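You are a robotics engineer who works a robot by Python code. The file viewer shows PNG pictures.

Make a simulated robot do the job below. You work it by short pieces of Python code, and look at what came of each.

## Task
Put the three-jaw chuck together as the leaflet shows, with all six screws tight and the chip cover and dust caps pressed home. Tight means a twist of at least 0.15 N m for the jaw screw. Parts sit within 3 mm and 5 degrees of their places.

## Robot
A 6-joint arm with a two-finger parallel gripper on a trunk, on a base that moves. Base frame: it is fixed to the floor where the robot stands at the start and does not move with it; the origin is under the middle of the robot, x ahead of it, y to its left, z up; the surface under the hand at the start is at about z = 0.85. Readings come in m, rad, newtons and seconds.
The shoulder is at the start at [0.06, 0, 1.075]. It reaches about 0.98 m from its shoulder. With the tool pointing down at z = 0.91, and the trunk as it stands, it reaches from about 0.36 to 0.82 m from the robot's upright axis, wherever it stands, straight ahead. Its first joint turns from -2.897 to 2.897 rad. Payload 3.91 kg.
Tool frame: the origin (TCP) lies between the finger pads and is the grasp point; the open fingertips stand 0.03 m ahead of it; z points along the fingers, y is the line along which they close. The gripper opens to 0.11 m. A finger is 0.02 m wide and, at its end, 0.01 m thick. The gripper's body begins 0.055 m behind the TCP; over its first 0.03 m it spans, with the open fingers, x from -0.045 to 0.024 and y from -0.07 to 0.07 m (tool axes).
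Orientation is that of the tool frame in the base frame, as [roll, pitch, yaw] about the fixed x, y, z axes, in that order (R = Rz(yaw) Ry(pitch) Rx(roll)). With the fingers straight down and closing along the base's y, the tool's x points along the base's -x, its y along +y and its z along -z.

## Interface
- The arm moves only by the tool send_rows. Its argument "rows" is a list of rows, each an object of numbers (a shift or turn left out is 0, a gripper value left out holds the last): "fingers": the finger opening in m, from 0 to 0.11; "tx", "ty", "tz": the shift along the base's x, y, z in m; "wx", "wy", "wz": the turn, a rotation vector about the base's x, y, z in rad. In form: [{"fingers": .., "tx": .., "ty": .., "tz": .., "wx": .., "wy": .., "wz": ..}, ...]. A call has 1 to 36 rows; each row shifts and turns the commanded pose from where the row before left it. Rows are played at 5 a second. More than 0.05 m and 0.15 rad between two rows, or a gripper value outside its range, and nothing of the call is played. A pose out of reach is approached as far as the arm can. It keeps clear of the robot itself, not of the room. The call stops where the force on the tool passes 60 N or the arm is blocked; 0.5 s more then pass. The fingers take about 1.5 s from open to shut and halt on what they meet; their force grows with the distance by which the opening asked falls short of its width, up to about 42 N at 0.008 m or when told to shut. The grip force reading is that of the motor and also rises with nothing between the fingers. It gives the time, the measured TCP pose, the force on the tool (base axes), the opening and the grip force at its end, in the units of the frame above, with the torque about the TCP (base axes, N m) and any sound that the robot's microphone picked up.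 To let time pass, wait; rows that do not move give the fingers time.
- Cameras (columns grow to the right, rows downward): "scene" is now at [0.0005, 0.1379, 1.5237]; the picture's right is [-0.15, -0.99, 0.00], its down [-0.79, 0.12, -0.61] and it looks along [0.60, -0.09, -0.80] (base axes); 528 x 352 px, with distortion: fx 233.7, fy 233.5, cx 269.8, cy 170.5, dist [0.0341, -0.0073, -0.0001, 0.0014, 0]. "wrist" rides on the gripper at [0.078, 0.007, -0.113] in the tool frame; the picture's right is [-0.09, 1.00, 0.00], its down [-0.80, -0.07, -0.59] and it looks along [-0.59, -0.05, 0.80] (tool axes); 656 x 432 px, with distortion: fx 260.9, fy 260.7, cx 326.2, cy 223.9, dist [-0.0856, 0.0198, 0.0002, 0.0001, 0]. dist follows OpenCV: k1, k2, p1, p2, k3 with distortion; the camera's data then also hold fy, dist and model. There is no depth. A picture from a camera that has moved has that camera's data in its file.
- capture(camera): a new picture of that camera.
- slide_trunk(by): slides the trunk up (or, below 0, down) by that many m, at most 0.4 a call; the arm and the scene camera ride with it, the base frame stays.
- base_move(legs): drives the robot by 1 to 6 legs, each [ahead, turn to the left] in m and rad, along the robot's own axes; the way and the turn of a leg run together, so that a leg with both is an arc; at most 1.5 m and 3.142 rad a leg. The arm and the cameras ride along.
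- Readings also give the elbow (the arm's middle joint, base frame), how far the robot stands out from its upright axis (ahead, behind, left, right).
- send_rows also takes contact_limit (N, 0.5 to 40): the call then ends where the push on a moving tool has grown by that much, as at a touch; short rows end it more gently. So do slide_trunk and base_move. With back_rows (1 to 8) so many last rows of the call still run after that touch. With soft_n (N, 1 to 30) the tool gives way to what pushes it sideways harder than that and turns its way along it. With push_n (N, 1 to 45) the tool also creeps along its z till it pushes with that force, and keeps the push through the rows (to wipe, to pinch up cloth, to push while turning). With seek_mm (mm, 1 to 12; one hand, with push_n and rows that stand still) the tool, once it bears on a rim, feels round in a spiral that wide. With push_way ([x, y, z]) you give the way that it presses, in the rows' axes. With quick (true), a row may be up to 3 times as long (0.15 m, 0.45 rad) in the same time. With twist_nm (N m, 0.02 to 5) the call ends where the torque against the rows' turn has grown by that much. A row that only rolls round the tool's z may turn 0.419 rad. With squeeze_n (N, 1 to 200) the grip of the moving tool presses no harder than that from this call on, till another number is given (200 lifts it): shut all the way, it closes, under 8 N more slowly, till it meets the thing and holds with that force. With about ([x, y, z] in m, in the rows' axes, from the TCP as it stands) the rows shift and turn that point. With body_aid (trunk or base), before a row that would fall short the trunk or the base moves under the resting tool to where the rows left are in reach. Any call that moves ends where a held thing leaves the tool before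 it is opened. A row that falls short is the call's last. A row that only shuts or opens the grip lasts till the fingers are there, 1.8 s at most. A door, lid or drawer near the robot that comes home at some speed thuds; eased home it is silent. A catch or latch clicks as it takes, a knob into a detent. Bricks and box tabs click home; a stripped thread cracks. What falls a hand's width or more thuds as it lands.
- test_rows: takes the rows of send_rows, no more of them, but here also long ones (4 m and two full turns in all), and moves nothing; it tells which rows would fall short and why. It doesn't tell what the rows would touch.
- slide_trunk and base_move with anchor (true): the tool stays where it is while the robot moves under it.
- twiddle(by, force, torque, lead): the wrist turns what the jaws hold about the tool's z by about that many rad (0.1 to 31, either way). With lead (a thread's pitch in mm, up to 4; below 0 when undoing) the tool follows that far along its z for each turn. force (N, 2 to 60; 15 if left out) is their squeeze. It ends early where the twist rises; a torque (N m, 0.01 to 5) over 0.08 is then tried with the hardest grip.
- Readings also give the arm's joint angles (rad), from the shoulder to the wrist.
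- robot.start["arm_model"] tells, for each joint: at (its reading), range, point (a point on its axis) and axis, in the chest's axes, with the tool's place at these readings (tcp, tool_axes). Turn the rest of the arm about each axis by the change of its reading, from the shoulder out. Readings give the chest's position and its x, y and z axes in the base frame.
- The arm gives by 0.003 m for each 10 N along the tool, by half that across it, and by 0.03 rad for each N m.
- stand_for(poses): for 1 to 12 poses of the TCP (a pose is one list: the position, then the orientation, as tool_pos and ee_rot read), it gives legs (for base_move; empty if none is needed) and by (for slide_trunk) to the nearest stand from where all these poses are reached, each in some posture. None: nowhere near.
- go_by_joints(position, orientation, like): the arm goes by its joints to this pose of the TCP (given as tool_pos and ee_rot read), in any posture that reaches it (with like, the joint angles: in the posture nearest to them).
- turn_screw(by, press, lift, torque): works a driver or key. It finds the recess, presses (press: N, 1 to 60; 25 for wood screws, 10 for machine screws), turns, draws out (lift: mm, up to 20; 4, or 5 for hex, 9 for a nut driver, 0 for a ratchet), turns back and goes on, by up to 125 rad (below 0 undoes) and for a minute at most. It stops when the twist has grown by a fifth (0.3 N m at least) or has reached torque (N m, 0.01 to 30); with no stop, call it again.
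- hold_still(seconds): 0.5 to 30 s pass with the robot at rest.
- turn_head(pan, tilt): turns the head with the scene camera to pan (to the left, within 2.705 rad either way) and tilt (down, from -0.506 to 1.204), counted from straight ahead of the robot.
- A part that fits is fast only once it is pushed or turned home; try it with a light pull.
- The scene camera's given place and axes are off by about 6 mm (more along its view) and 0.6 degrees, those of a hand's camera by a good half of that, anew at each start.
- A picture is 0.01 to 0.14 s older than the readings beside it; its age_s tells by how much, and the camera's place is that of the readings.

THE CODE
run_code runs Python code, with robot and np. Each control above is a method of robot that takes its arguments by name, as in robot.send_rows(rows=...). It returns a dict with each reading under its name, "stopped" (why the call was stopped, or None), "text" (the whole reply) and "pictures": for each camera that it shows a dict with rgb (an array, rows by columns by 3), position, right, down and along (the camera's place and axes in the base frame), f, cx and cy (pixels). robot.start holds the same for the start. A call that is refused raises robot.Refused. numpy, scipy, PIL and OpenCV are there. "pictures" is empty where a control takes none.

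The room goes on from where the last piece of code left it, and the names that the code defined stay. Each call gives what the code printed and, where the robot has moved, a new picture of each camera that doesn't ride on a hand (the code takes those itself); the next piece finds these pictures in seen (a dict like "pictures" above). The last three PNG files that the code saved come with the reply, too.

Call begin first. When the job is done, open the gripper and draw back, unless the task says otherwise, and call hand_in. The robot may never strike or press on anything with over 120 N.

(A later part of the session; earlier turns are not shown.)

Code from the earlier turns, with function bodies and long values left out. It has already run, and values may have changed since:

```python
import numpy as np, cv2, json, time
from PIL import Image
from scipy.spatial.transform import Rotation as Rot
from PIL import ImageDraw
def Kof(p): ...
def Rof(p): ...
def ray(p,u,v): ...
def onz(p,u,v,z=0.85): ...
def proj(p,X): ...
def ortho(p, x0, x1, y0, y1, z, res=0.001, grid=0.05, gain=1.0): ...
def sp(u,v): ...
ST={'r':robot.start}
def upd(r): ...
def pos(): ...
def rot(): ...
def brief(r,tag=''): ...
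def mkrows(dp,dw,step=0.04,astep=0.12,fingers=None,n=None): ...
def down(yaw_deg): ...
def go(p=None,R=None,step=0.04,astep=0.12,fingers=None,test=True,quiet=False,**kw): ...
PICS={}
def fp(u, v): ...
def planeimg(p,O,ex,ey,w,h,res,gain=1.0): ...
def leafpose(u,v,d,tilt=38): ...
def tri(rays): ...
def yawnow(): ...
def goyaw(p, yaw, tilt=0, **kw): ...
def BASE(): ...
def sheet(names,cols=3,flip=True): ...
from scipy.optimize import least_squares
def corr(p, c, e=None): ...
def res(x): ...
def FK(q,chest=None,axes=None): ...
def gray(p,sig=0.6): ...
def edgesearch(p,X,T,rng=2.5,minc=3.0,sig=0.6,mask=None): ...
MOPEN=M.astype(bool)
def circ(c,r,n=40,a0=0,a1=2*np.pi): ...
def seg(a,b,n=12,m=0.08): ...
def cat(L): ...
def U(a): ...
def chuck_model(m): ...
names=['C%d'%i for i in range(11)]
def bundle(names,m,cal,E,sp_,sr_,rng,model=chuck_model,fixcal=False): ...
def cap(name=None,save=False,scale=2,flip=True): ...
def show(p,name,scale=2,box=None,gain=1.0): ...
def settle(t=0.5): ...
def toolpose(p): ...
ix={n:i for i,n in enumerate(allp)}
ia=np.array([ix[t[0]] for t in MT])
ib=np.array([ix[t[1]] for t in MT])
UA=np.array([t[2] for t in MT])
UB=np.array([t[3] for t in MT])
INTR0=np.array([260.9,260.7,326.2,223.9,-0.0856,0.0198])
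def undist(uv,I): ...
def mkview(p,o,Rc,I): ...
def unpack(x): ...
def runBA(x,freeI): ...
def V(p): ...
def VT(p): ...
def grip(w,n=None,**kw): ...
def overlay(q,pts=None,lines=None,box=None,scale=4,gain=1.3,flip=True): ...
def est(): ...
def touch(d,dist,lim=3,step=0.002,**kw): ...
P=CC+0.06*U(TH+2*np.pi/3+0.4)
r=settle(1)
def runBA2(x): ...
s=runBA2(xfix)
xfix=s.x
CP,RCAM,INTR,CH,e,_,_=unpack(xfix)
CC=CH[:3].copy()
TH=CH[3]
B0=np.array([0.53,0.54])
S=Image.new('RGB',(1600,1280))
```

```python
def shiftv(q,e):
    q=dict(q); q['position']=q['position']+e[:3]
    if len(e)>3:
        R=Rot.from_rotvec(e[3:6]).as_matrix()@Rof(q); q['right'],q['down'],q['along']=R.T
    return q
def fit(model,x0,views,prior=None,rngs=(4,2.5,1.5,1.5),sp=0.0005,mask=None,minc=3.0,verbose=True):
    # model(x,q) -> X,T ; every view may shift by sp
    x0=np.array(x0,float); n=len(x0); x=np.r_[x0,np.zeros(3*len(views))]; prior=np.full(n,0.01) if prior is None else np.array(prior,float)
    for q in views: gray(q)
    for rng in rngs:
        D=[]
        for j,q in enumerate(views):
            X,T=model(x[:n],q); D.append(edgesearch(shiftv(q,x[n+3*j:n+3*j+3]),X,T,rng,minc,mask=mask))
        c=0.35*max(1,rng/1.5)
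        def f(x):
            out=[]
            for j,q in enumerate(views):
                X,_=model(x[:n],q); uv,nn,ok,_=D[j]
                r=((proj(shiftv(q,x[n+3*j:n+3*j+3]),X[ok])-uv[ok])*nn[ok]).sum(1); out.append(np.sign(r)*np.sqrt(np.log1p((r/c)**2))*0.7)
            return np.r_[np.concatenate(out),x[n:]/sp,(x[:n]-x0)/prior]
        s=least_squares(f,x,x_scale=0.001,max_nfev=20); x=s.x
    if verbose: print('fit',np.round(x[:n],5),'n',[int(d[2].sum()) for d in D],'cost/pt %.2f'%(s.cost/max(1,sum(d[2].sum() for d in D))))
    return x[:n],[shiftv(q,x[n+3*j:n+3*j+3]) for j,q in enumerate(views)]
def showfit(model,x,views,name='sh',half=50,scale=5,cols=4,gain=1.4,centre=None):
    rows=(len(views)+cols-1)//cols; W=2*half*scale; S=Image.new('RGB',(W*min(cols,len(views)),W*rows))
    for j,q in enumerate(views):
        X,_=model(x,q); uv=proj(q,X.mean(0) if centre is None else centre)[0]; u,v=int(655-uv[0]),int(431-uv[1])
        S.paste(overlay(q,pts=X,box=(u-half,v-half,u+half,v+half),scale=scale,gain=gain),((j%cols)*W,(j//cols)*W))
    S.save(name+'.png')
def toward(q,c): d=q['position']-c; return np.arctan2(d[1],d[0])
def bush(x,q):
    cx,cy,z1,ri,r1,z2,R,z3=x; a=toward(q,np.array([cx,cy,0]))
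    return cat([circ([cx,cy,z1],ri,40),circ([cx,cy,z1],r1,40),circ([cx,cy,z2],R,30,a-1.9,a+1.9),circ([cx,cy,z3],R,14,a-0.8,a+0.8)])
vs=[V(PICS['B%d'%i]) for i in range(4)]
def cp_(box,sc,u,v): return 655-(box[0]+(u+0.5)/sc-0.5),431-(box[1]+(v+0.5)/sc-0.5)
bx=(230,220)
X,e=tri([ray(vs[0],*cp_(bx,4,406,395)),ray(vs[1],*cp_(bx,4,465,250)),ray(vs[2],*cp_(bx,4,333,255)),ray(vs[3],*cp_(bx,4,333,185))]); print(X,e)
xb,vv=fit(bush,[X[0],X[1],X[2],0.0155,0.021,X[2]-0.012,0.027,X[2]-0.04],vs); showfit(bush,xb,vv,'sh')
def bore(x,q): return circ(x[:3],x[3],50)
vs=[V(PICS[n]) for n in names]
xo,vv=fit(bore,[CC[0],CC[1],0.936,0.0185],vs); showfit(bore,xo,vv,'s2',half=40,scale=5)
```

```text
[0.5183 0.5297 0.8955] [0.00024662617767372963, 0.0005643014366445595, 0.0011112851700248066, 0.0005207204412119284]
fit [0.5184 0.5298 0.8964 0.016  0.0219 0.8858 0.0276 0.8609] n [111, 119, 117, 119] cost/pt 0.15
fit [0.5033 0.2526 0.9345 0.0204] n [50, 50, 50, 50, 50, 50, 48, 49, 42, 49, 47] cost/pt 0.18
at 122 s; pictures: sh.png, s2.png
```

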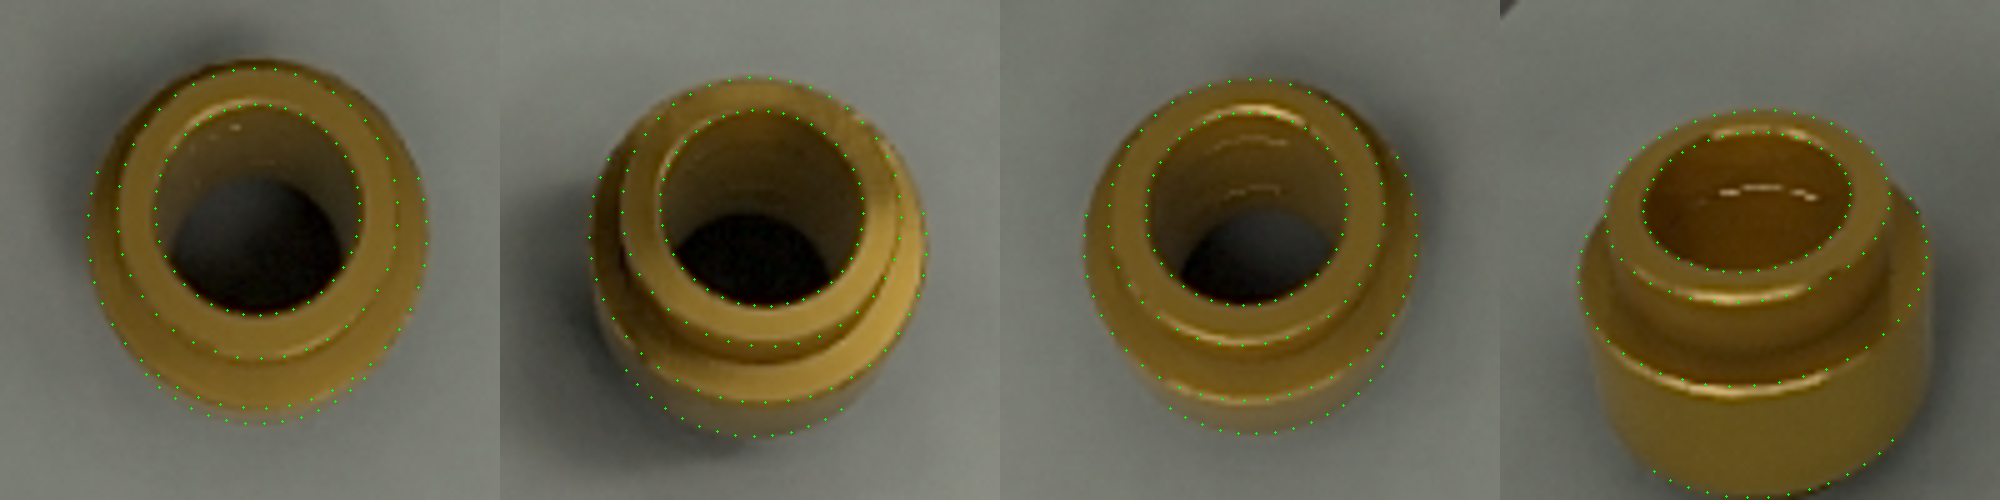

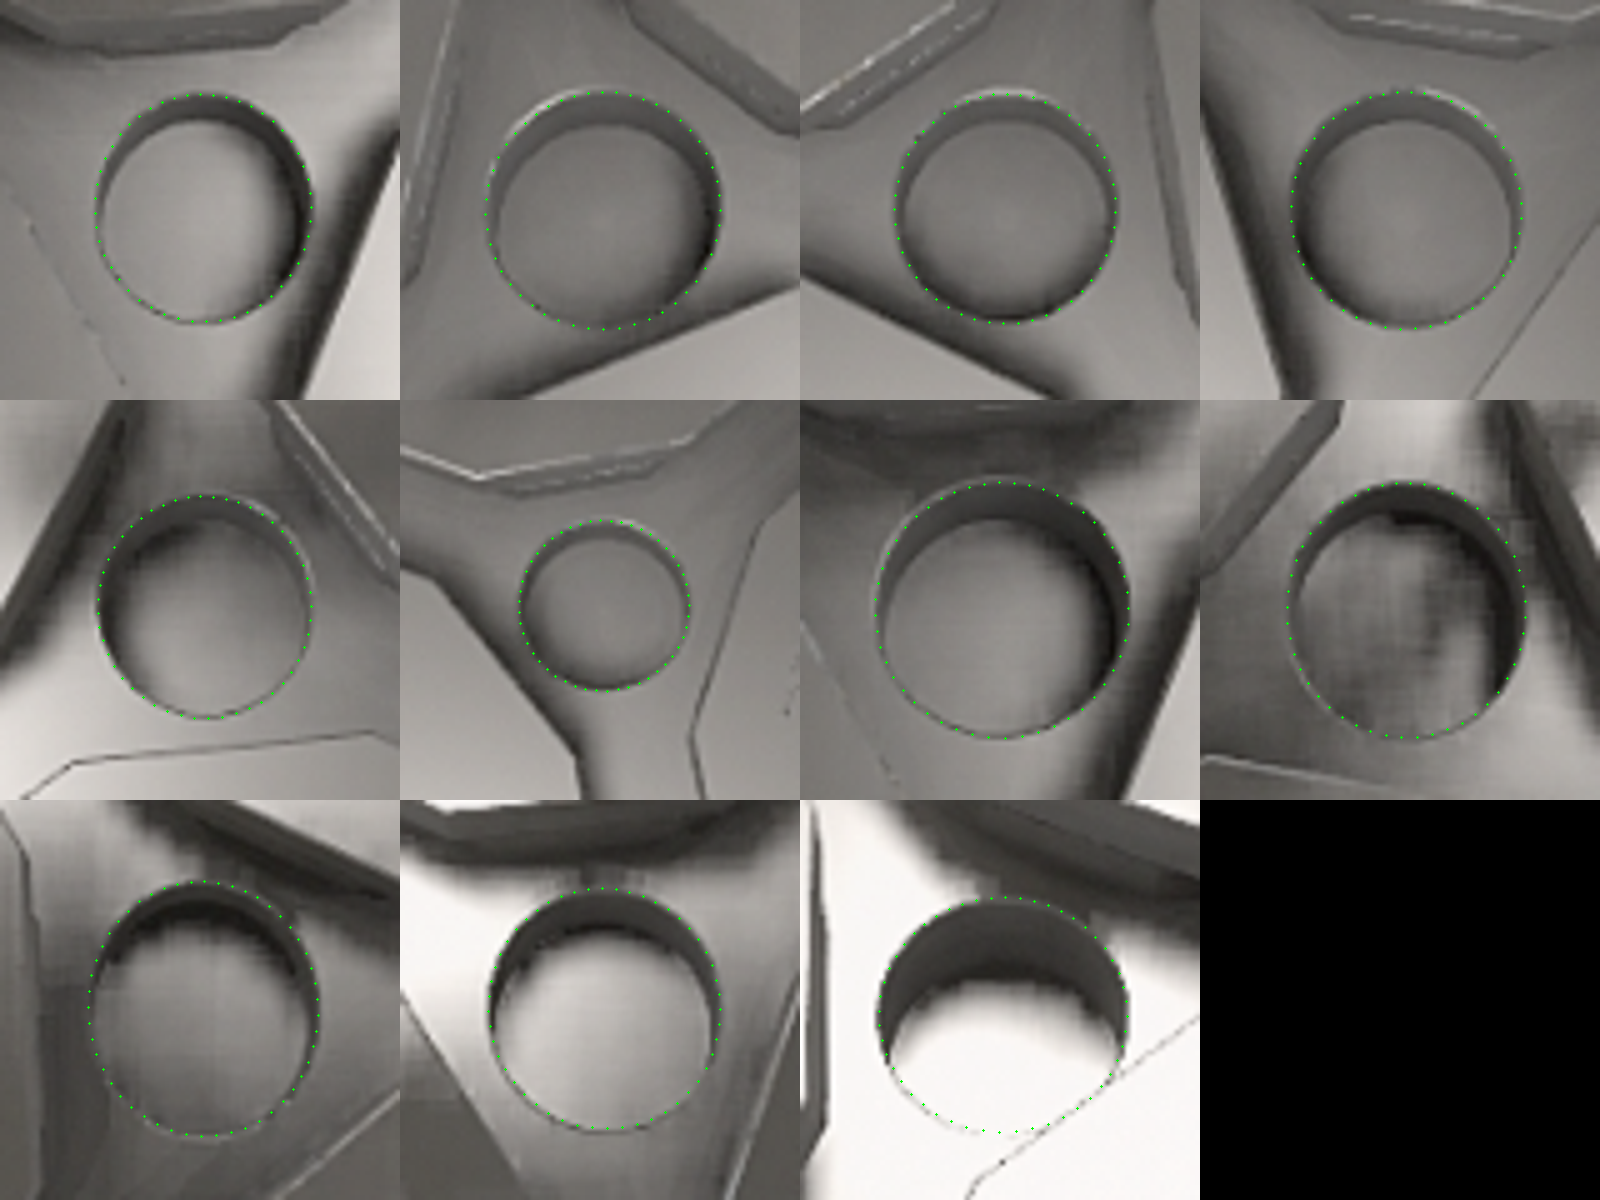

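```python
def fine(p,R=None,tol=0.0005,atol=0.003,n=3,**kw):
    p=np.array(p,float); R=rot() if R is None else R
    for i in range(n+1):
        t,Rm=est(); dp=p-t; dw=(R*Rot.from_matrix(Rm).inv()).as_rotvec()
        if (np.linalg.norm(dp)<tol and np.linalg.norm(dw)<atol) or i==n: break
        r=upd(robot.send_rows(rows=mkrows(dp,dw,0.02,0.1)+[{}],**kw))
        if r['stopped']: brief(r); break
    print('fine err mm',-dp*1000,'mrad',-dw*1000,'it',i)
    return t,Rm
def rel(d,w=(0,0,0),step=0.02,quiet=False,tail=0,**kw):
    r=upd(robot.send_rows(rows=mkrows(np.array(d,float),np.array(w,float),step)+[{}]*tail,**kw))
    if not quiet or r['stopped']: brief(r)
    return r
goyaw([0.5184,0.5298,0.98],20,quiet=True,fingers=0.065)
go([0.5184,0.5298,0.94],down(20),quiet=True)
fine([0.5184,0.5298,0.9185],down(20))
show(cap('g'),'a',3,(180,130,480,330))
r=grip(0.0,3); brief(r)
r=rel([0,0,0.03],step=0.01); r=settle(1); brief(r)
show(cap('hb'),'b',3,(180,130,480,330))
```

```text
fine err mm [ 0.6829 -0.0657 -0.6049] mrad [ 3.7386 -1.8433 -4.4757] it 3
 t=128.8 p [0.5194 0.5301 0.918 ] rpy [ 3.138  0.002 -2.798] F [-1.1, -0.8, -0.2] T [0.01, 0.02, 0.02] w 0.0435 g 41.1 stop None []
 t=129.8 p [0.5203 0.53   0.9496] rpy [ 3.138  0.003 -2.798] F [0.1, -0.7, -3.6] T [0.01, 0.01, 0.01] w 0.0435 g 42.1 stop None []
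 t=130.8 p [0.5202 0.5313 0.949 ] rpy [ 3.138  0.002 -2.798] F [-0.2, 0.7, -4.1] T [0.03, -0.03, 0.01] w 0.0435 g 42.0 stop None []
at 131 s; pictures: scene, a.png, b.png
```

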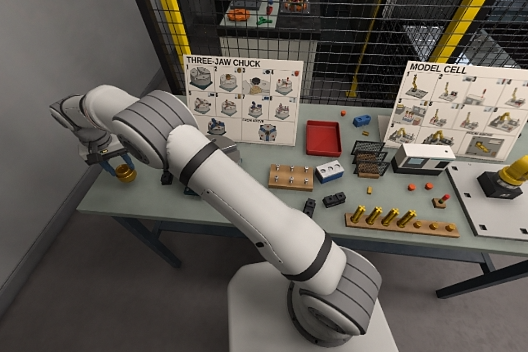

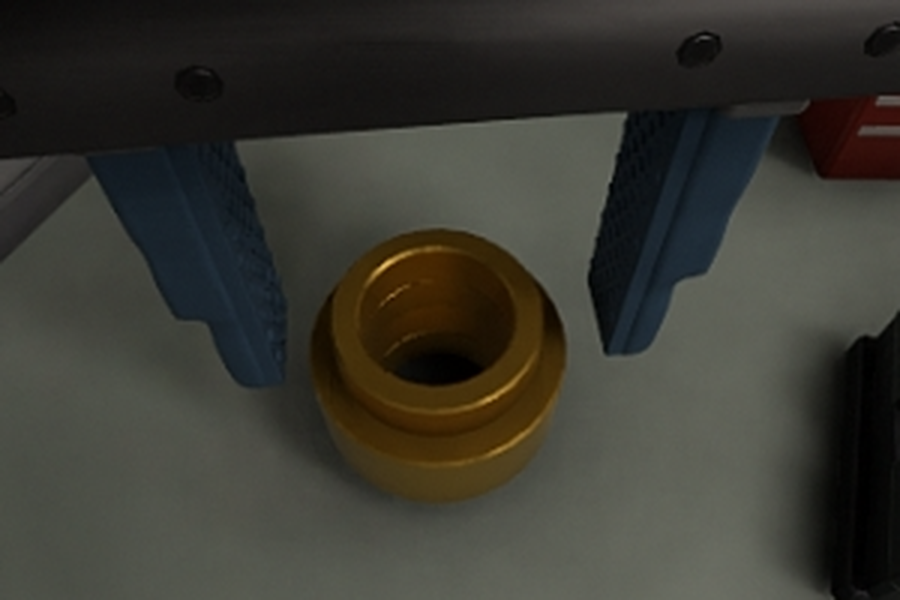

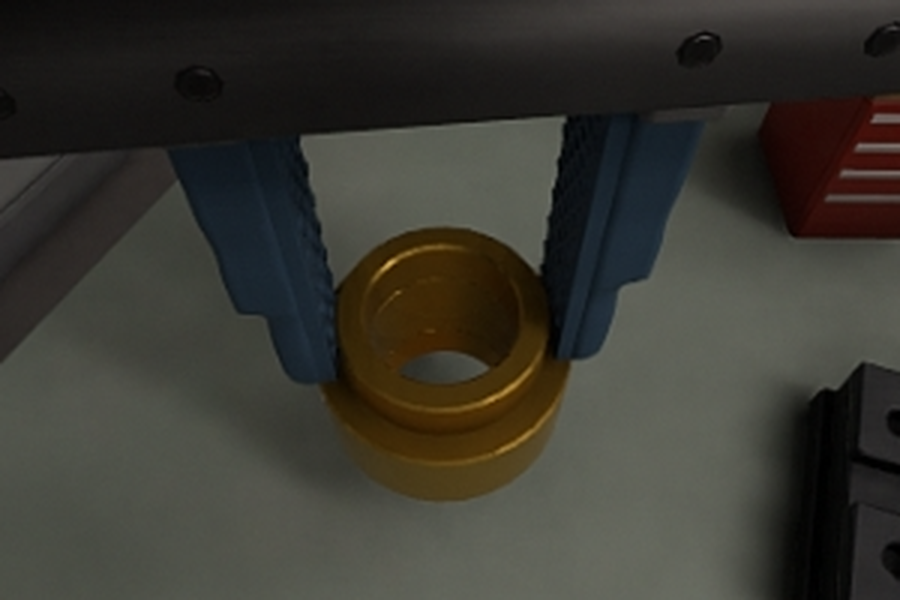

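```python
def box_pts(x0,x1,y0,y1,z0,z1): return np.array([[a,b,c] for a in(x0,x1) for b in(y0,y1) for c in(z0,z1)])
def handmask(p,held=None,world=None,q=None,body=True):
    Mk=np.ones((432,656),np.uint8); qt=VT(p); w=p['w']
    if body: cv2.fillPoly(Mk,[np.array([fp(*a) for a in [(100,0),(110,60),(250,330),(290,390),(1030,330),(1060,240),(1150,40),(1150,0)]]).astype(np.int32)],0)
    H=[np.vstack([box_pts(-0.011,0.011,s*(w/2),s*(w/2+0.011),-0.03,0.031),box_pts(-0.014,0.014,s*w/2,s*(w/2+0.02),-0.05,0.015)]) for s in(1,-1)]
    if held is not None: H+=held
    for h in H: cv2.fillConvexPoly(Mk,cv2.convexHull(proj(qt,h).astype(np.int32)),0)
    for h in world or []:
        uv=proj(q,h)
        if uv.min()>-5000: cv2.fillConvexPoly(Mk,cv2.convexHull(uv.astype(np.int32)),0)
    return cv2.erode(Mk,np.ones((5,5),np.uint8)).astype(bool)
WORLD=[]  # hulls of things that hide the chuck's edges
def refmodel(): return chuck_model(CH)
def locate(p=None,held=None,rngs=(3,1.5,1.2),verbose=False,sp=0.0006,sr=0.001,ref=None):
    p=cap() if p is None else p; gray(p); q0=V(p); X,T=(ref or refmodel)(); mk=handmask(p,held,WORLD,q0); e=np.zeros(6)
    def view(e):
        Rt=Rot.from_rotvec(e[3:]).as_matrix()@q0['Rt']; t=q0['t']+e[:3]; q=mkview(p,t+Rt@CP,Rt@RCAM,INTR0); q['t']=t; q['Rt']=Rt; return q
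    for rng in rngs:
        uv,nn,ok,_=edgesearch(view(e),X,T,rng,4.0,mask=mk); c=0.35*max(1,rng/1.5)
        def f(e):
            r=((proj(view(e),X[ok])-uv[ok])*nn[ok]).sum(1); return np.r_[np.sign(r)*np.sqrt(np.log1p((r/c)**2))*0.6,e[:3]/sp,e[3:]/sr]
        s=least_squares(f,e,x_scale=0.001); e=s.x
    if verbose: print('locate e',e*1000,'n',ok.sum(),'cost/pt %.2f'%(s.cost/max(1,ok.sum())))
    return view(e)
def cyl(c,r,z0,z1): return np.vstack([circ([c[0],c[1],z0],r,16)[0],circ([c[0],c[1],z1],r,16)[0]])
def bush_h(x,q):
    cx,cy,z,ry=x; R=Rot.from_rotvec([0,ry,0]); 
    X,T=cat([circ([0,0,0],0.016,40),circ([0,0,0],0.0219,40),circ([0,0,0.0106],0.0276,20,-1,1),circ([0,0,0.0355],0.0276,20,-0.9,0.9)])
    return R.apply(X)+[cx,cy,z],R.apply(T)
go([0.52,0.53,1.06],quiet=True)
go([CC[0],CC[1],1.06],down(20),quiet=True); go([CC[0],CC[1],1.035],down(20),quiet=True); settle()
p=cap('hb2')
for n_ in ('hb','hb2'):
    qt=VT(PICS[n_]); xh,_=fit(bush_h,[0,0,0.0216,0],[qt],prior=[0.003,0.001,0.001,0.02],sp=1e-6,mask=handmask(PICS[n_]))
showfit(bush_h,xh,[qt],'a',half=60,scale=6)
HELD=[cyl([0,0],0.029,0.02,0.06)]
q=locate(p,HELD,verbose=True); tip=np.array([xh[0]+xh[3]*0.047,xh[1],xh[2]+0.0464]); print(q['t']+q['Rt']@tip-CC, Rot.from_matrix(q['Rt']@down(20).as_matrix().T).as_rotvec())
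overlay(q,pts=refmodel()[0],box=(130,130,530,432),scale=3).save('b.png')
```

```text
fit [ 0.0001 -0.0003  0.0218  0.0073] n [96] cost/pt 0.12
fit [ 0.0002 -0.0001  0.0217  0.0075] n [92] cost/pt 0.15
locate e [-0.3463 -0.3656  0.6735 -0.4212  0.498  -1.0071] n 237 cost/pt 0.14
[ 0.0007 -0.0012  0.0089] [-0.004  -0.0006 -0.005 ]
at 135 s; pictures: scene, a.png, b.png
```

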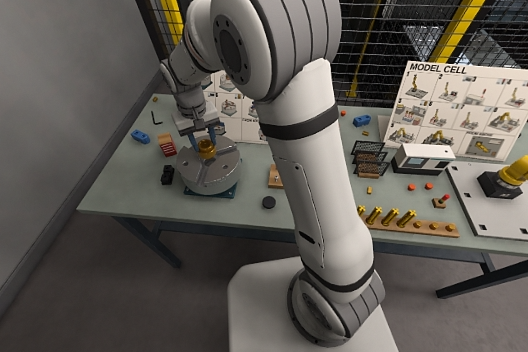

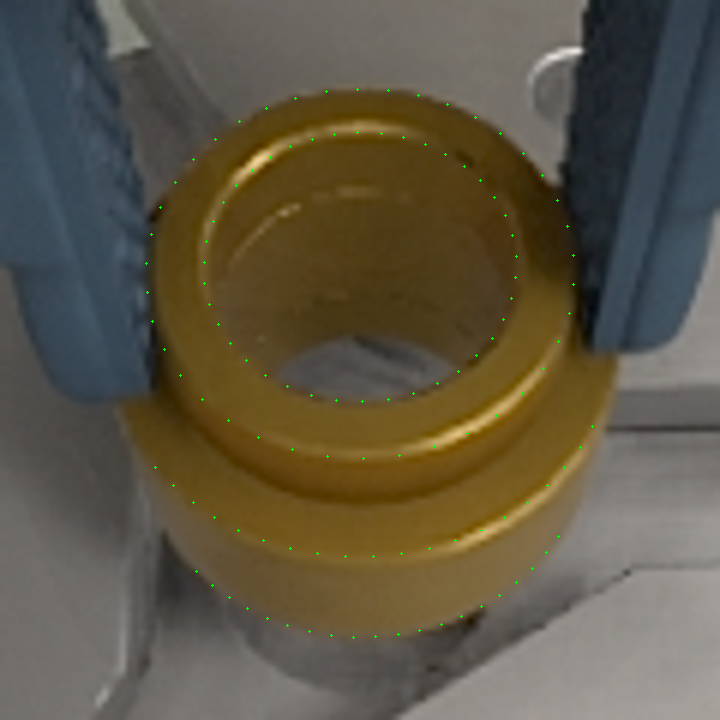

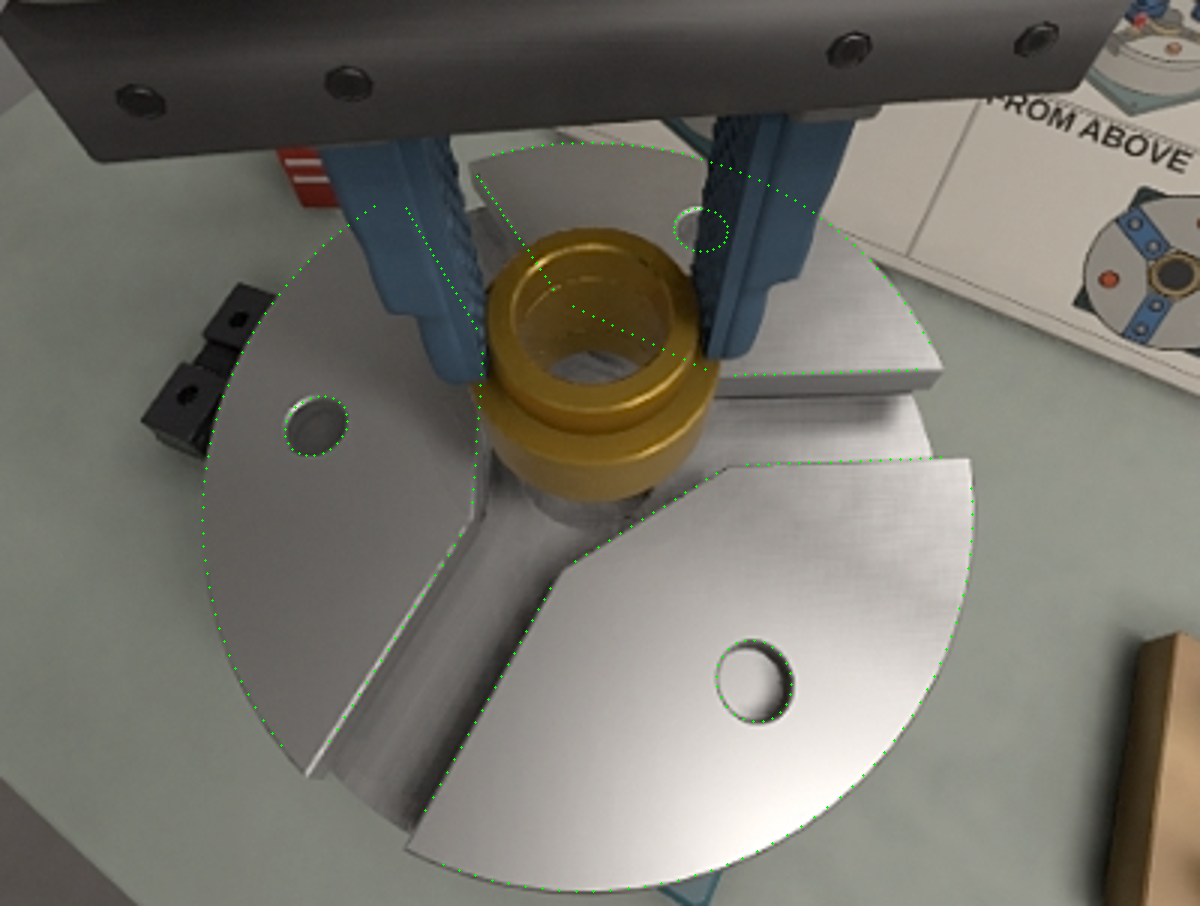

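```python
def servo(tip,target,R,held=None,tol=0.0003,ztol=0.0008,atol=0.004,n=5,gain=0.9,ref=None,**kw):
    tip=np.array(tip,float); target=np.array(target,float)
    for i in range(n+1):
        q=locate(held=held,ref=ref); cur=q['t']+q['Rt']@tip; err=target-cur; dw=(R*Rot.from_matrix(q['Rt']).inv()).as_rotvec()
        if (np.linalg.norm(err[:2])<tol and abs(err[2])<ztol and np.linalg.norm(dw)<atol) or i==n: break
        if np.linalg.norm(dw)<atol: dw=dw*0
        g=gain if np.linalg.norm(err)<0.003 else 1.0
        dp=g*err-(Rot.from_rotvec(g*dw).apply(q['Rt']@tip)-q['Rt']@tip)
        r=upd(robot.send_rows(rows=mkrows(dp,g*dw,0.01,0.08)+[{}],**kw))
        if kw.get('verbose'): print(err*1000)
        if r['stopped']: brief(r); break
    print('servo off mm',np.round(-err*1000,2),'mrad',np.round(-(R*Rot.from_matrix(q['Rt']).inv()).as_rotvec()*1000,1),'it',i,'F',ST['r']['contact_force'])
    return q
tip=np.array([0.0003,0,0.058])
q=servo(tip,[CC[0],CC[1],0.9635],down(20),HELD)
r=touch([0,0,-1],0.012,4,0.001); brief(r)
q=locate(held=HELD); print((q['t']+q['Rt']@tip-CC)*1000)
```

```text
servo off mm [-0.24  0.21  0.79] mrad [ 2.3  3.  -0.2] it 5 F [-0.7, 0.1, -3.8]
 t=141.7 p [0.5055 0.2548 1.0085] rpy [-3.14   0.004 -2.792] F [0.0, -0.1, -5.1] T [0.01, 0.02, 0.0] w 0.0435 g 42.3 stop None []
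[ 1.3597  0.6105 -8.7272]
at 142 s; pictures: scene
```

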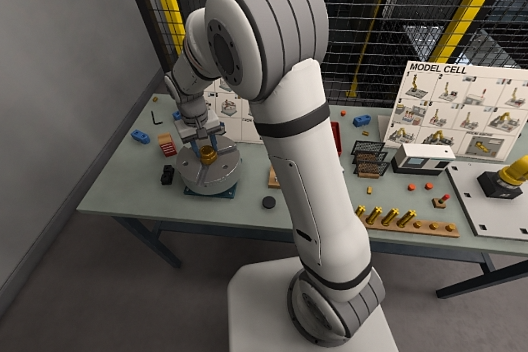

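```python
q=servo(tip,[CC[0],CC[1],0.948],down(20),HELD,n=3)
r=touch([0,0,-1],0.018,8,0.001); brief(r)
q=locate(held=HELD); print((q['t']+q['Rt']@tip-CC)*1000)
overlay(q,pts=refmodel()[0],box=(180,150,480,350),scale=4).save('b.png')
```

```text
servo off mm [-0.02 -0.21 -0.42] mrad [ 3.8  1.1 -0.1] it 2 F [0.7, 2.3, -4.5]
 t=147.9 p [0.5031 0.2525 0.992 ] rpy [ 3.137  0.007 -2.791] F [2.5, 1.6, -3.5] T [0.1, -0.14, 0.02] w 0.0435 g 41.5 stop stopped in row 18: the force on the tool changed by as much as was asked; the commanded pose now lies on the row's line, as far along as the tool got []
[  0.0465  -0.0244 -25.7802]
at 148 s; pictures: scene, b.png
```

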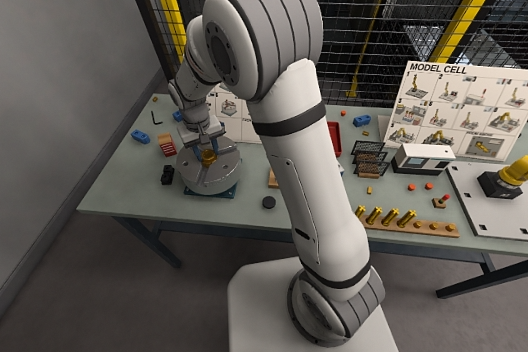

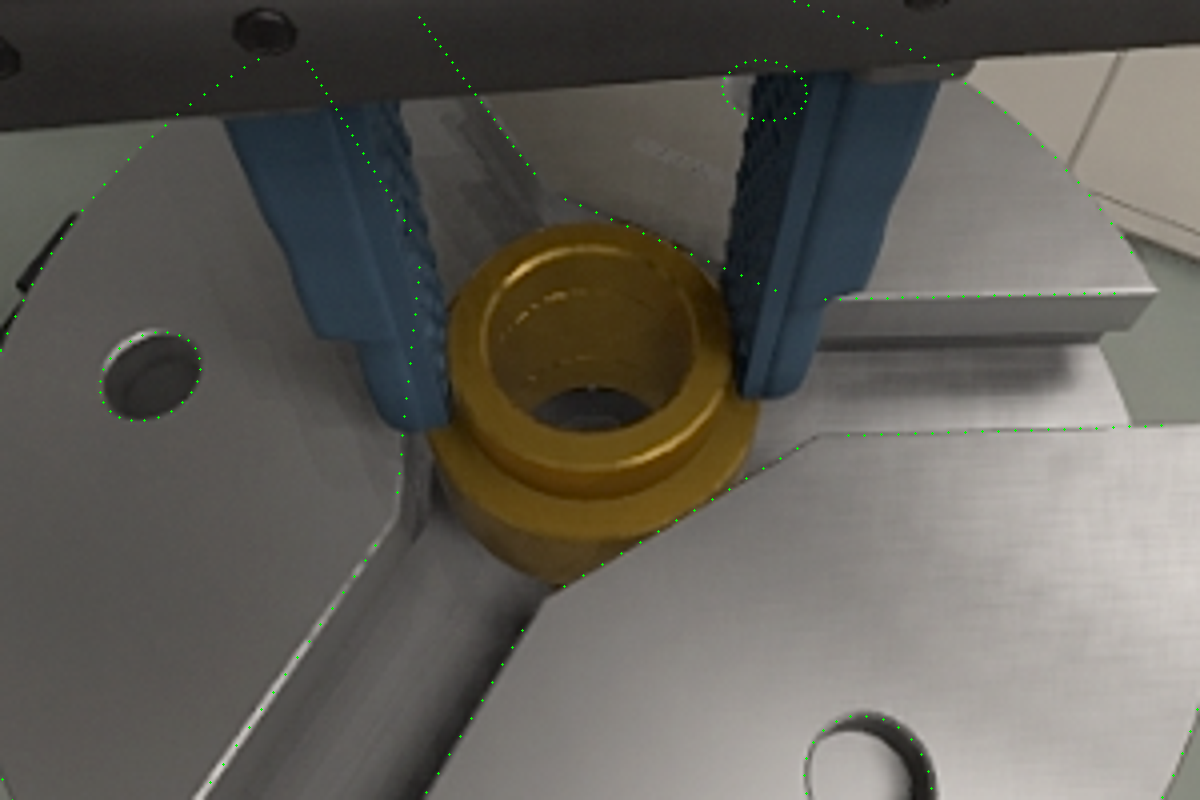

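```python
r=touch([0,0,-1],0.005,15,0.0005); brief(r)
q=locate(held=HELD); print((q['t']+q['Rt']@tip-CC)*1000)
r=grip(0.06); brief(r)
rel([0,0,0.06],quiet=True); grip(0.11); settle(); cap('bs0')
K0=np.array([0.372,0.085])
goyaw([0.42,0.1,1.05],20,quiet=True)
for i,(y,off,z,tl) in enumerate([(20,0.03,0.97,0),(-70,0.0,0.97,0),(-120,-0.03,0.95,20)]):
    xy=K0+off*U(np.radians(y))[:2]
    if i==1: xy=xy+[0.01,-0.01]
    if i==2: break
    goyaw([xy[0],xy[1],z],y,tl,quiet=True); settle(); cap('K%d'%i)
goyaw([0.40,0.06,0.97],110,quiet=True); settle(); cap('K2')
S=Image.new('RGB',(1600,1280))
for i,n_ in enumerate(['K0','K1','K2','bs0']): S.paste(show(PICS[n_],None,4,(230,220,430,380),1.5),((i%2)*800,(i//2)*640))
S.save('sh.png')
```

```text
t=150.0 p [0.5033 0.2527 0.9916] rpy [ 3.137  0.005 -2.792] F [2.9, 3.0, 6.8] T [-0.03, 0.01, 0.02] w 0.0435 g 42.1 stop None []
[  0.0459   0.0197 -26.1824]
 t=151.7 p [0.5022 0.2539 0.9914] rpy [ 3.137  0.003 -2.792] F [-0.3, 0.4, -0.1] T [0.02, 0.01, 0.0] w 0.0596 g 0.0 stop None []
at 167 s; pictures: scene, sh.png
```

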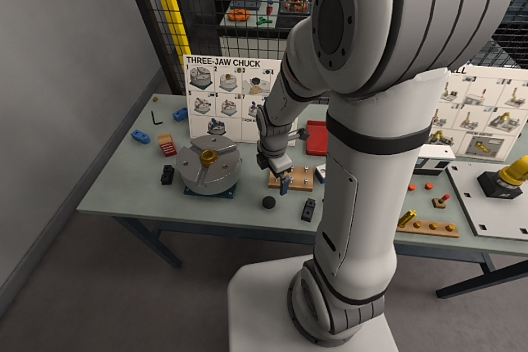

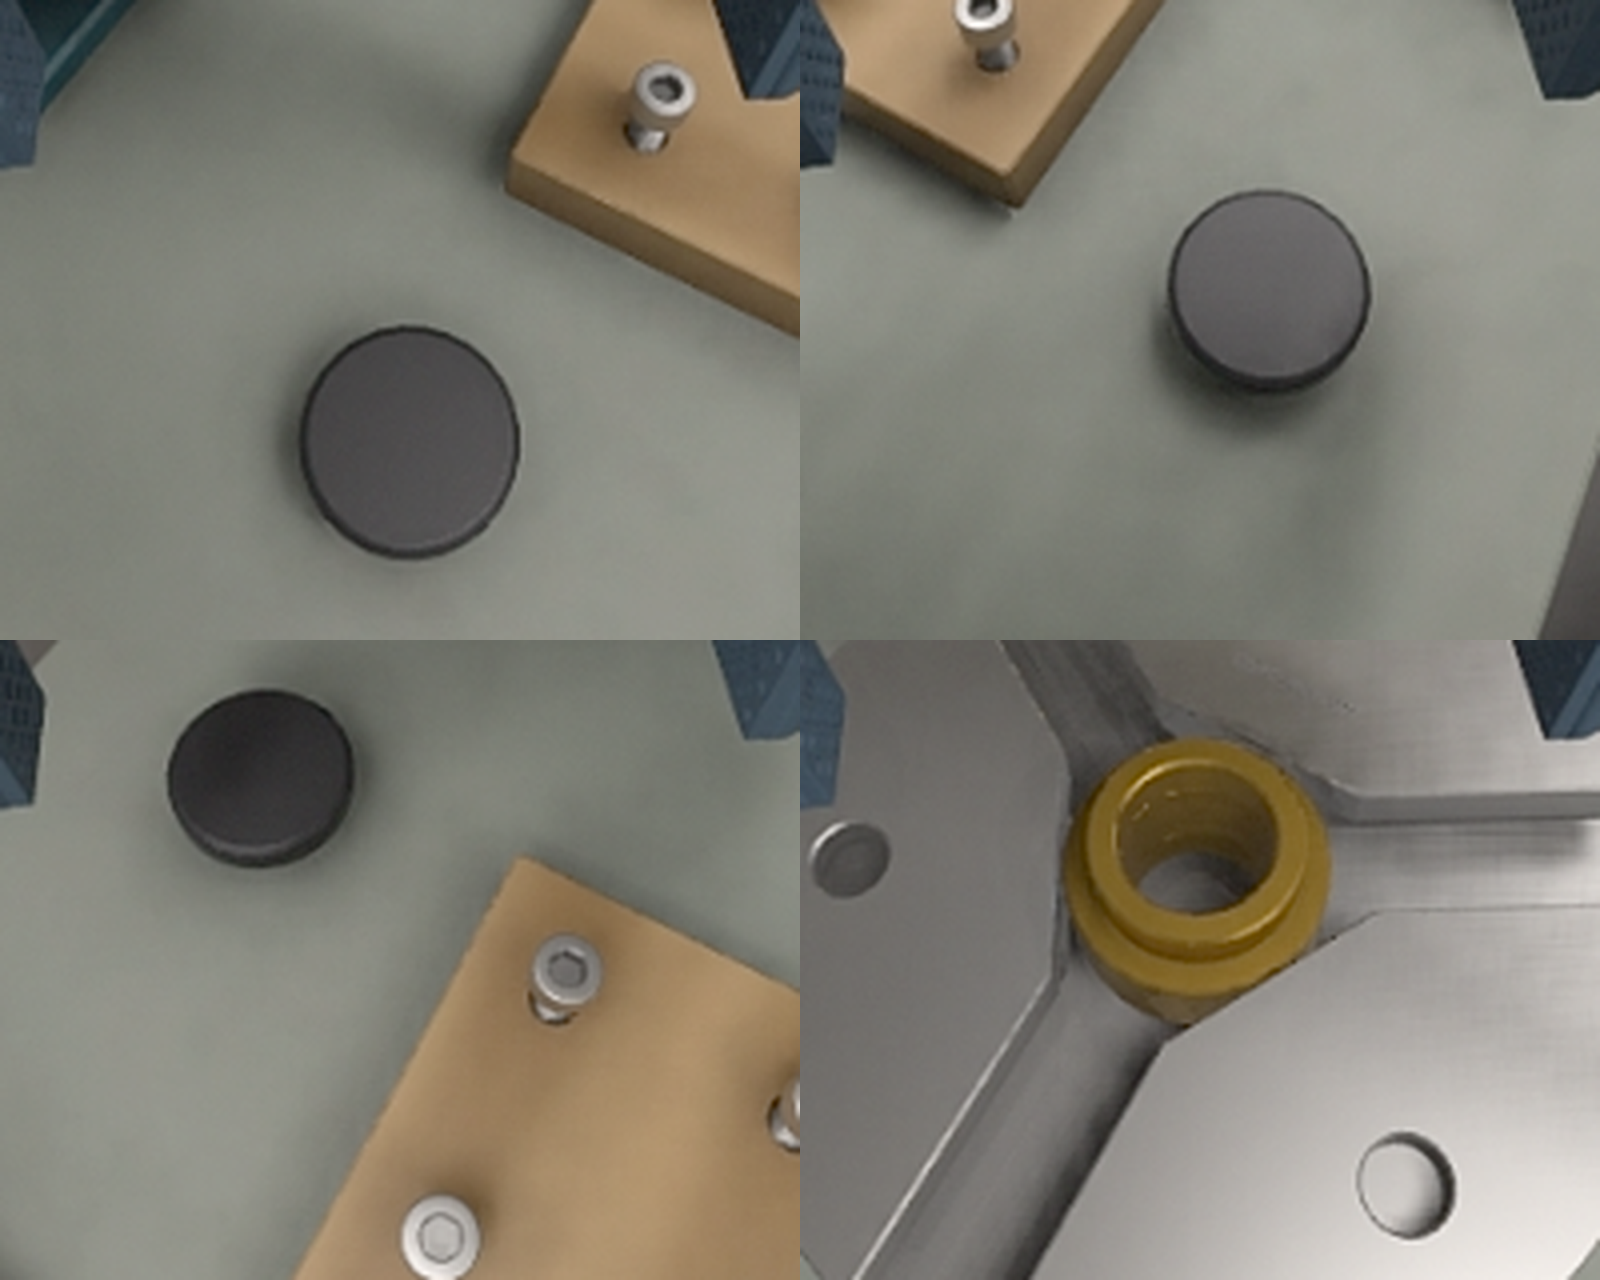

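```python
def puck(x,q):
    cx,cy,z1,r,z2=x; a=toward(q,np.array([cx,cy,0]))
    return cat([circ([cx,cy,z1],r,26,a+1.7,a+2*np.pi-1.7),circ([cx,cy,z2],r,20,a-1.2,a+1.2)])
vs=[V(PICS['K%d'%i]) for i in range(3)]
X,e=tri([ray(vs[0],*cp_(bx,4,409,438)),ray(vs[1],*cp_(bx,4,470,286)),ray(vs[2],*cp_(bx,4,260,131))]); print(X,e)
xk,vv=fit(puck,[X[0],X[1],X[2]-0.001,0.022,X[2]-0.008],vs); showfit(puck,xk,vv,'sh',half=40)
q=locate(PICS['bs0'],verbose=True)
xx,vv=fit(bush,[CC[0],CC[1],0.9705,0.016,0.0219,0.96,0.0276,0.935],[q],prior=[.002,.002,.002,1e-5,1e-5,.002,1e-5,1e-5],sp=1e-6)
```

```text
[0.3625 0.0794 0.8659] [0.0004672059775010159, 0.0002587638587083819, 0.0003420537112305016]
fit [0.3627 0.0793 0.8672 0.0217 0.8611] n [46, 44, 46] cost/pt 0.04
locate e [-0.0813 -0.613   0.5204 -0.6312  0.8547 -0.5982] n 307 cost/pt 0.11
fit [0.503  0.2524 0.9709 0.016  0.0219 0.9594 0.0276 0.935 ] n [111] cost/pt 0.10
at 167 s; pictures: sh.png
```

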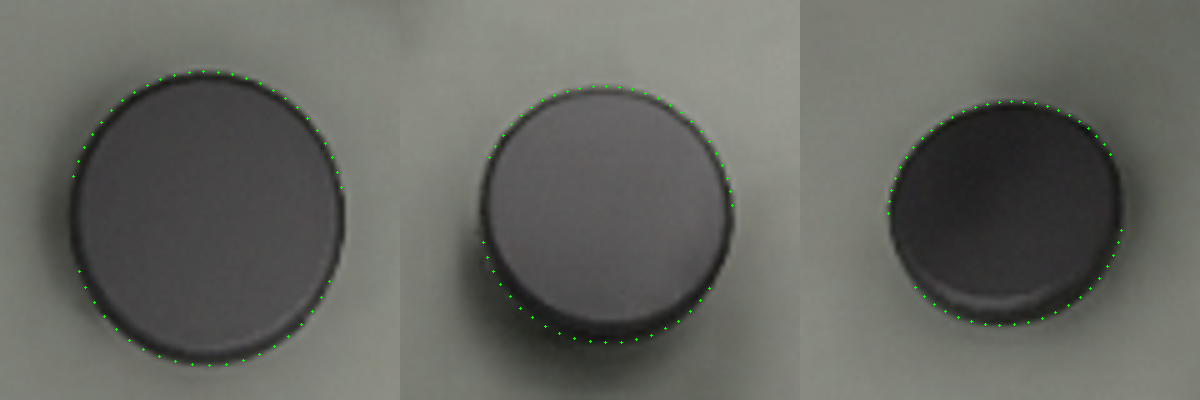

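```python
goyaw([0.3627,0.0793,0.96],10,quiet=True,fingers=0.064)
go([0.3627,0.0793,0.905],down(10),quiet=True)
fine([0.3627,0.0793,0.8895],down(10),n=2)
r=grip(0.0,3); brief(r)
r=rel([0.0,0,0.03],step=0.01); r=settle(0.5); brief(r)
p=cap('hk')
def puck_h(x,q,r=0.0217,h=0.0061):
    cx,cy,z,ry=x; R=Rot.from_rotvec([0,ry,0])
    X,T=cat([circ([0,0,0],r,30,1.7,2*np.pi-1.7),circ([0,0,h],r,30,-1.2,1.2)])
    return R.apply(X)+[cx,cy,z],R.apply(T)
xh,_=fit(puck_h,[0,0,0.0223,0],[VT(p)],prior=[0.003,0.001,0.0007,0.01],sp=1e-6,mask=handmask(p)); showfit(puck_h,xh,[VT(p)],'a',half=60,scale=6)
```

```text
fine err mm [-0.7439 -0.3927  0.7964] mrad [5.0603 2.8044 1.443 ] it 2
 t=174.8 p [0.3629 0.0794 0.8901] rpy [ 3.136 -0.003 -2.965] F [-0.6, 0.3, 1.1] T [-0.01, -0.03, -0.01] w 0.0425 g 42.1 stop None []
 t=175.9 p [0.3621 0.0792 0.9197] rpy [ 3.138 -0.003 -2.965] F [0.4, 0.4, -0.7] T [-0.02, -0.01, -0.02] w 0.0425 g 41.9 stop None []
 t=176.4 p [0.362  0.0792 0.9197] rpy [ 3.136 -0.003 -2.965] F [-0.1, -0.2, -0.4] T [0.0, 0.0, 0.02] w 0.0425 g 42.0 stop None []
fit [ 0.     -0.0004  0.0233  0.0033] n [50] cost/pt 0.07
at 176 s; pictures: scene, a.png
```

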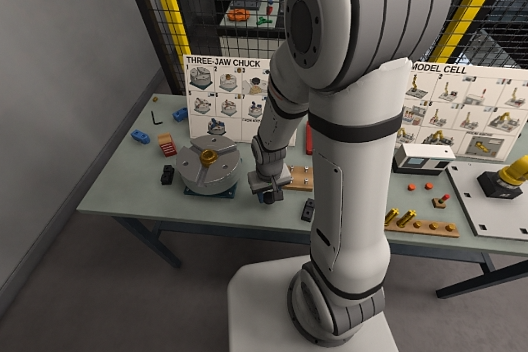

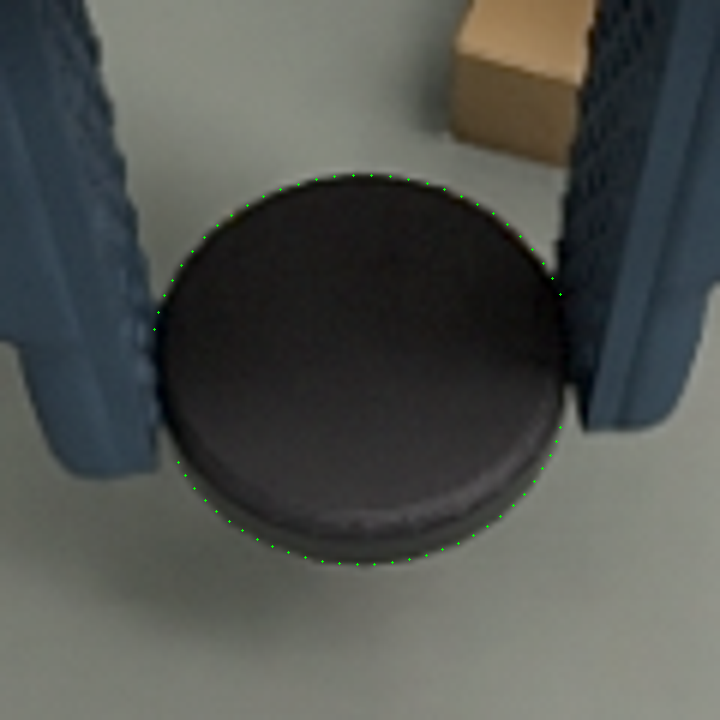

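```python
WORLD=[cyl(CC,0.029,0.935,0.982)]
go([0.40,0.11,1.06],quiet=True); go([CC[0],CC[1],1.05],down(10),quiet=True); go([CC[0],CC[1],1.022],down(10),quiet=True)
HELD=[cyl([0,0],0.023,0.02,0.04)]; tip=np.array([0.0,-0.0002,0.0402])
q=servo(tip,[CC[0]-0.0002,CC[1]-0.0001,0.9745],down(10),HELD)
r=touch([0,0,-1],0.016,8,0.0007); print(r['text'].split('\n')[-1]); brief(r)
q=locate(held=HELD); print((q['t']+q['Rt']@tip-CC)*1000)
overlay(q,box=(180,150,480,350),scale=4).save('b.png')
```

```text
servo off mm [-0.34 -0.16 -0.12] mrad [ 4.  -0.9 -1.1] it 5 F [0.0, -0.1, -0.3]
stopped in row 21: the force on the tool changed by as much as was asked; the commanded pose now lies on the row's line, as far along as the tool got
 t=187.8 p [0.5036 0.2516 1.0035] rpy [ 3.139  0.003 -2.968] F [-0.2, 0.2, 0.8] T [0.04, -0.01, 0.02] w 0.0427 g 40.9 stop stopped in row 21: the force on the tool changed by as much as was asked; the commanded pose now lies on the row's line, as far along as the tool got []
[-0.3281 -0.7018  3.2566]
at 188 s; pictures: scene, b.png
```

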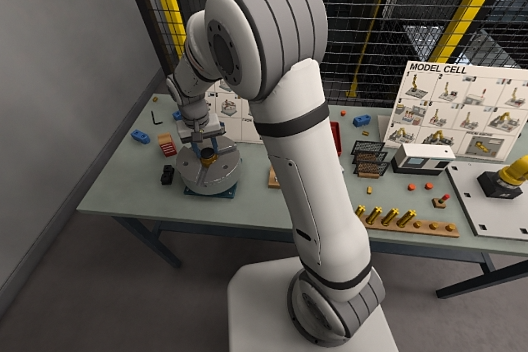

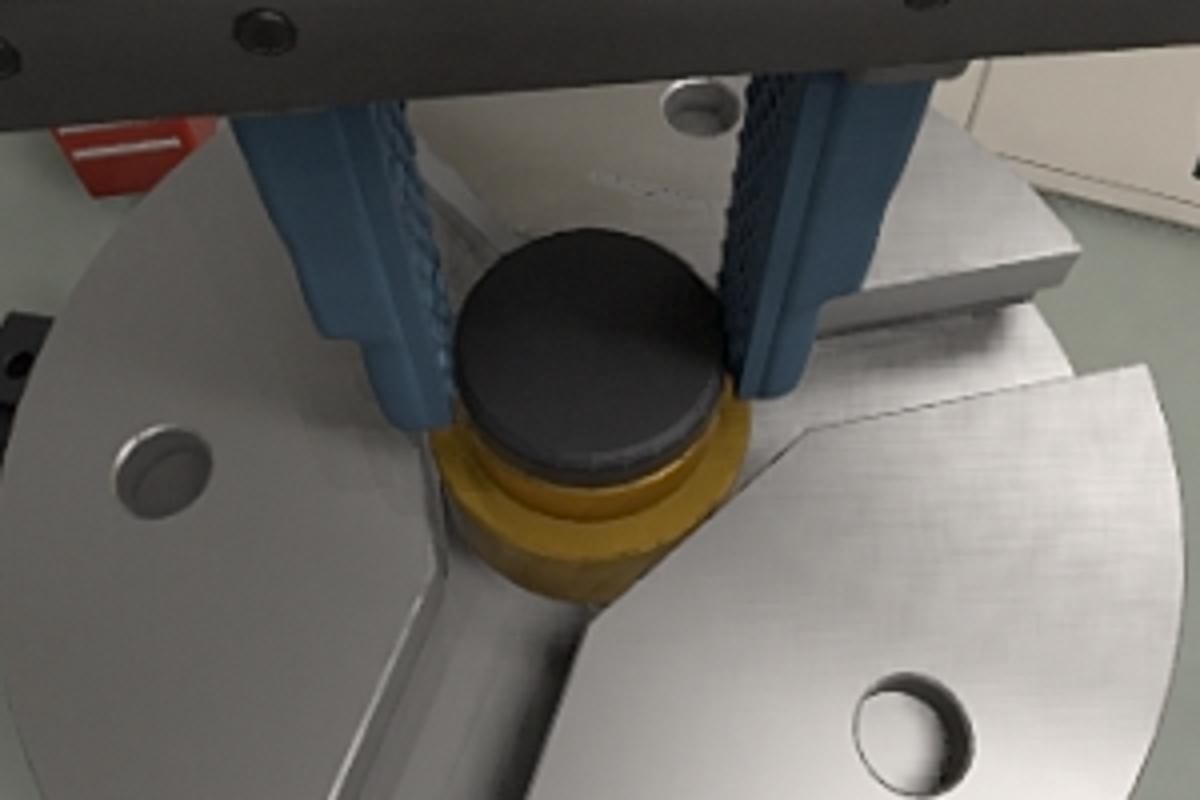

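```python
def extra(r):
    return [l for l in r['text'].split('\n') if l.split(':')[0] not in ('t','tool_pos','ee_rot','contact_force','wrist_torque','gripper_width','grasp_force','joint angles','elbow','trunk travel left (down, up)','robot x, y, heading','stands out','chest position','chest axes','head pan, tilt',"joints allow a turn about the tool's z of")]
def brief(r,tag=''):
    print(tag,'t=%.1f'%r['t'],'p',np.array(r['tool_pos']),'rpy',np.array(r['ee_rot']),'F',r['contact_force'],'T',r['wrist_torque'],'w',r['gripper_width'],'g',r['grasp_force'],extra(r))
r=grip(0.06); brief(r)
rel([0,0,0.02],quiet=True); grip(0.0)
servo([0,0,0.03],[CC[0],CC[1],0.985],down(10),tol=0.001,ztol=0.002,n=2)
r=touch([0,0,-1],0.012,3,0.0007); brief(r)
for i in range(7):
    r=rel([0,0,-0.002],step=0.001,tail=2)
    if r['contact_force'][2]>38: break
```

```text
t=189.0 p [0.5037 0.2516 1.0033] rpy [ 3.139  0.003 -2.968] F [0.0, 0.0, -0.1] T [-0.01, -0.01, 0.01] w 0.0605 g 0.1 ['mean force: [-0.04, -0.12, 0.19]', 'heard: snap']
servo off mm [-0.35 -0.93  1.01] mrad [ 3.2 -1.6 -0.4] it 1 F [0.5, 0.6, 1.2]
 t=194.2 p [0.5049 0.2535 1.011 ] rpy [ 3.139  0.003 -2.966] F [-0.9, 0.1, 0.6] T [0.01, 0.01, 0.02] w 0.0 g 29.5 ["stopped in row 9: the force on the tool changed by as much as was asked; the commanded pose now lies on the row's line, as far along as the tool got"]
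 t=195.1 p [0.5049 0.2535 1.011 ] rpy [ 3.139  0.004 -2.966] F [0.2, -0.1, 5.4] T [-0.07, 0.05, 0.0] w 0.0 g 29.3 ['mean force: [-0.31, -0.19, 5.58]']
 t=196.0 p [0.5048 0.2534 1.011 ] rpy [ 3.138  0.004 -2.966] F [0.4, 1.6, 8.8] T [0.03, 0.08, 0.01] w 0.0 g 29.2 ['mean force: [-0.45, 1.76, 9.58]']
 t=196.9 p [0.5048 0.2535 1.011 ] rpy [ 3.139  0.004 -2.968] F [0.0, -0.5, 14.0] T [-0.08, 0.1, 0.01] w 0.0 g 30.0 ['mean force: [0.02, 0.57, 13.28]']
 t=197.8 p [0.5048 0.2534 1.011 ] rpy [ 3.136  0.003 -2.966] F [-0.2, 1.3, 15.8] T [-0.06, 0.11, -0.03] w 0.0 g 29.3 ['mean force: [-0.05, 1.83, 15.76]']
 t=198.7 p [0.5048 0.2534 1.011 ] rpy [ 3.135  0.003 -2.966] F [-1.0, 1.8, 22.6] T [-0.07, 0.12, -0.03] w 0.0 g 29.2 ['mean force: [0.23, 1.95, 22.37]']
 t=199.6 p [0.5048 0.2534 1.011 ] rpy [ 3.135  0.003 -2.966] F [-0.7, 2.2, 24.9] T [-0.06, 0.18, -0.02] w 0.0 g 29.0 ['mean force: [-0.32, 1.52, 24.73]']
 t=200.5 p [0.5047 0.2534 1.011 ] rpy [ 3.138  0.008 -2.967] F [0.2, -0.7, 29.9] T [-0.17, 0.15, -0.04] w 0.0 g 29.4 ['mean force: [1.38, -1.59, 28.67]']
at 201 s; pictures: scene
```

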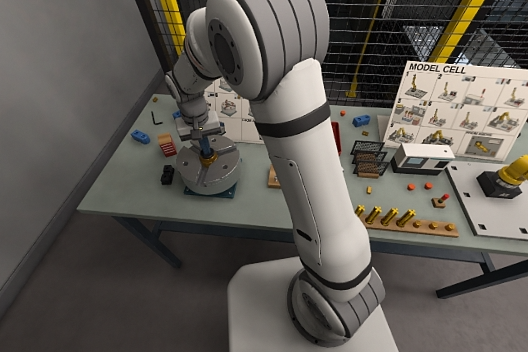

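```python
rel([0,0,0.02],quiet=True); rel([0,0,0.06],quiet=True,fingers=None) if False else rel([0,0,0.06],quiet=True)
grip(0.11); settle(); cap('cov')
goyaw([0.45,-0.05,1.08],-20,quiet=True); goyaw([0.37,-0.38,1.08],-45,quiet=True)
for i,(P,y) in enumerate([((0.37,-0.42,0.99),-50),((0.36,-0.41,0.98),30),((0.35,-0.42,0.99),-110)]):
    goyaw(P,y,quiet=True); settle(); cap('D%d'%i)
sheet(['D0','D1','D2','cov'],2).save('sh.png')
```

```text
at 218 s; pictures: scene, sh.png
```

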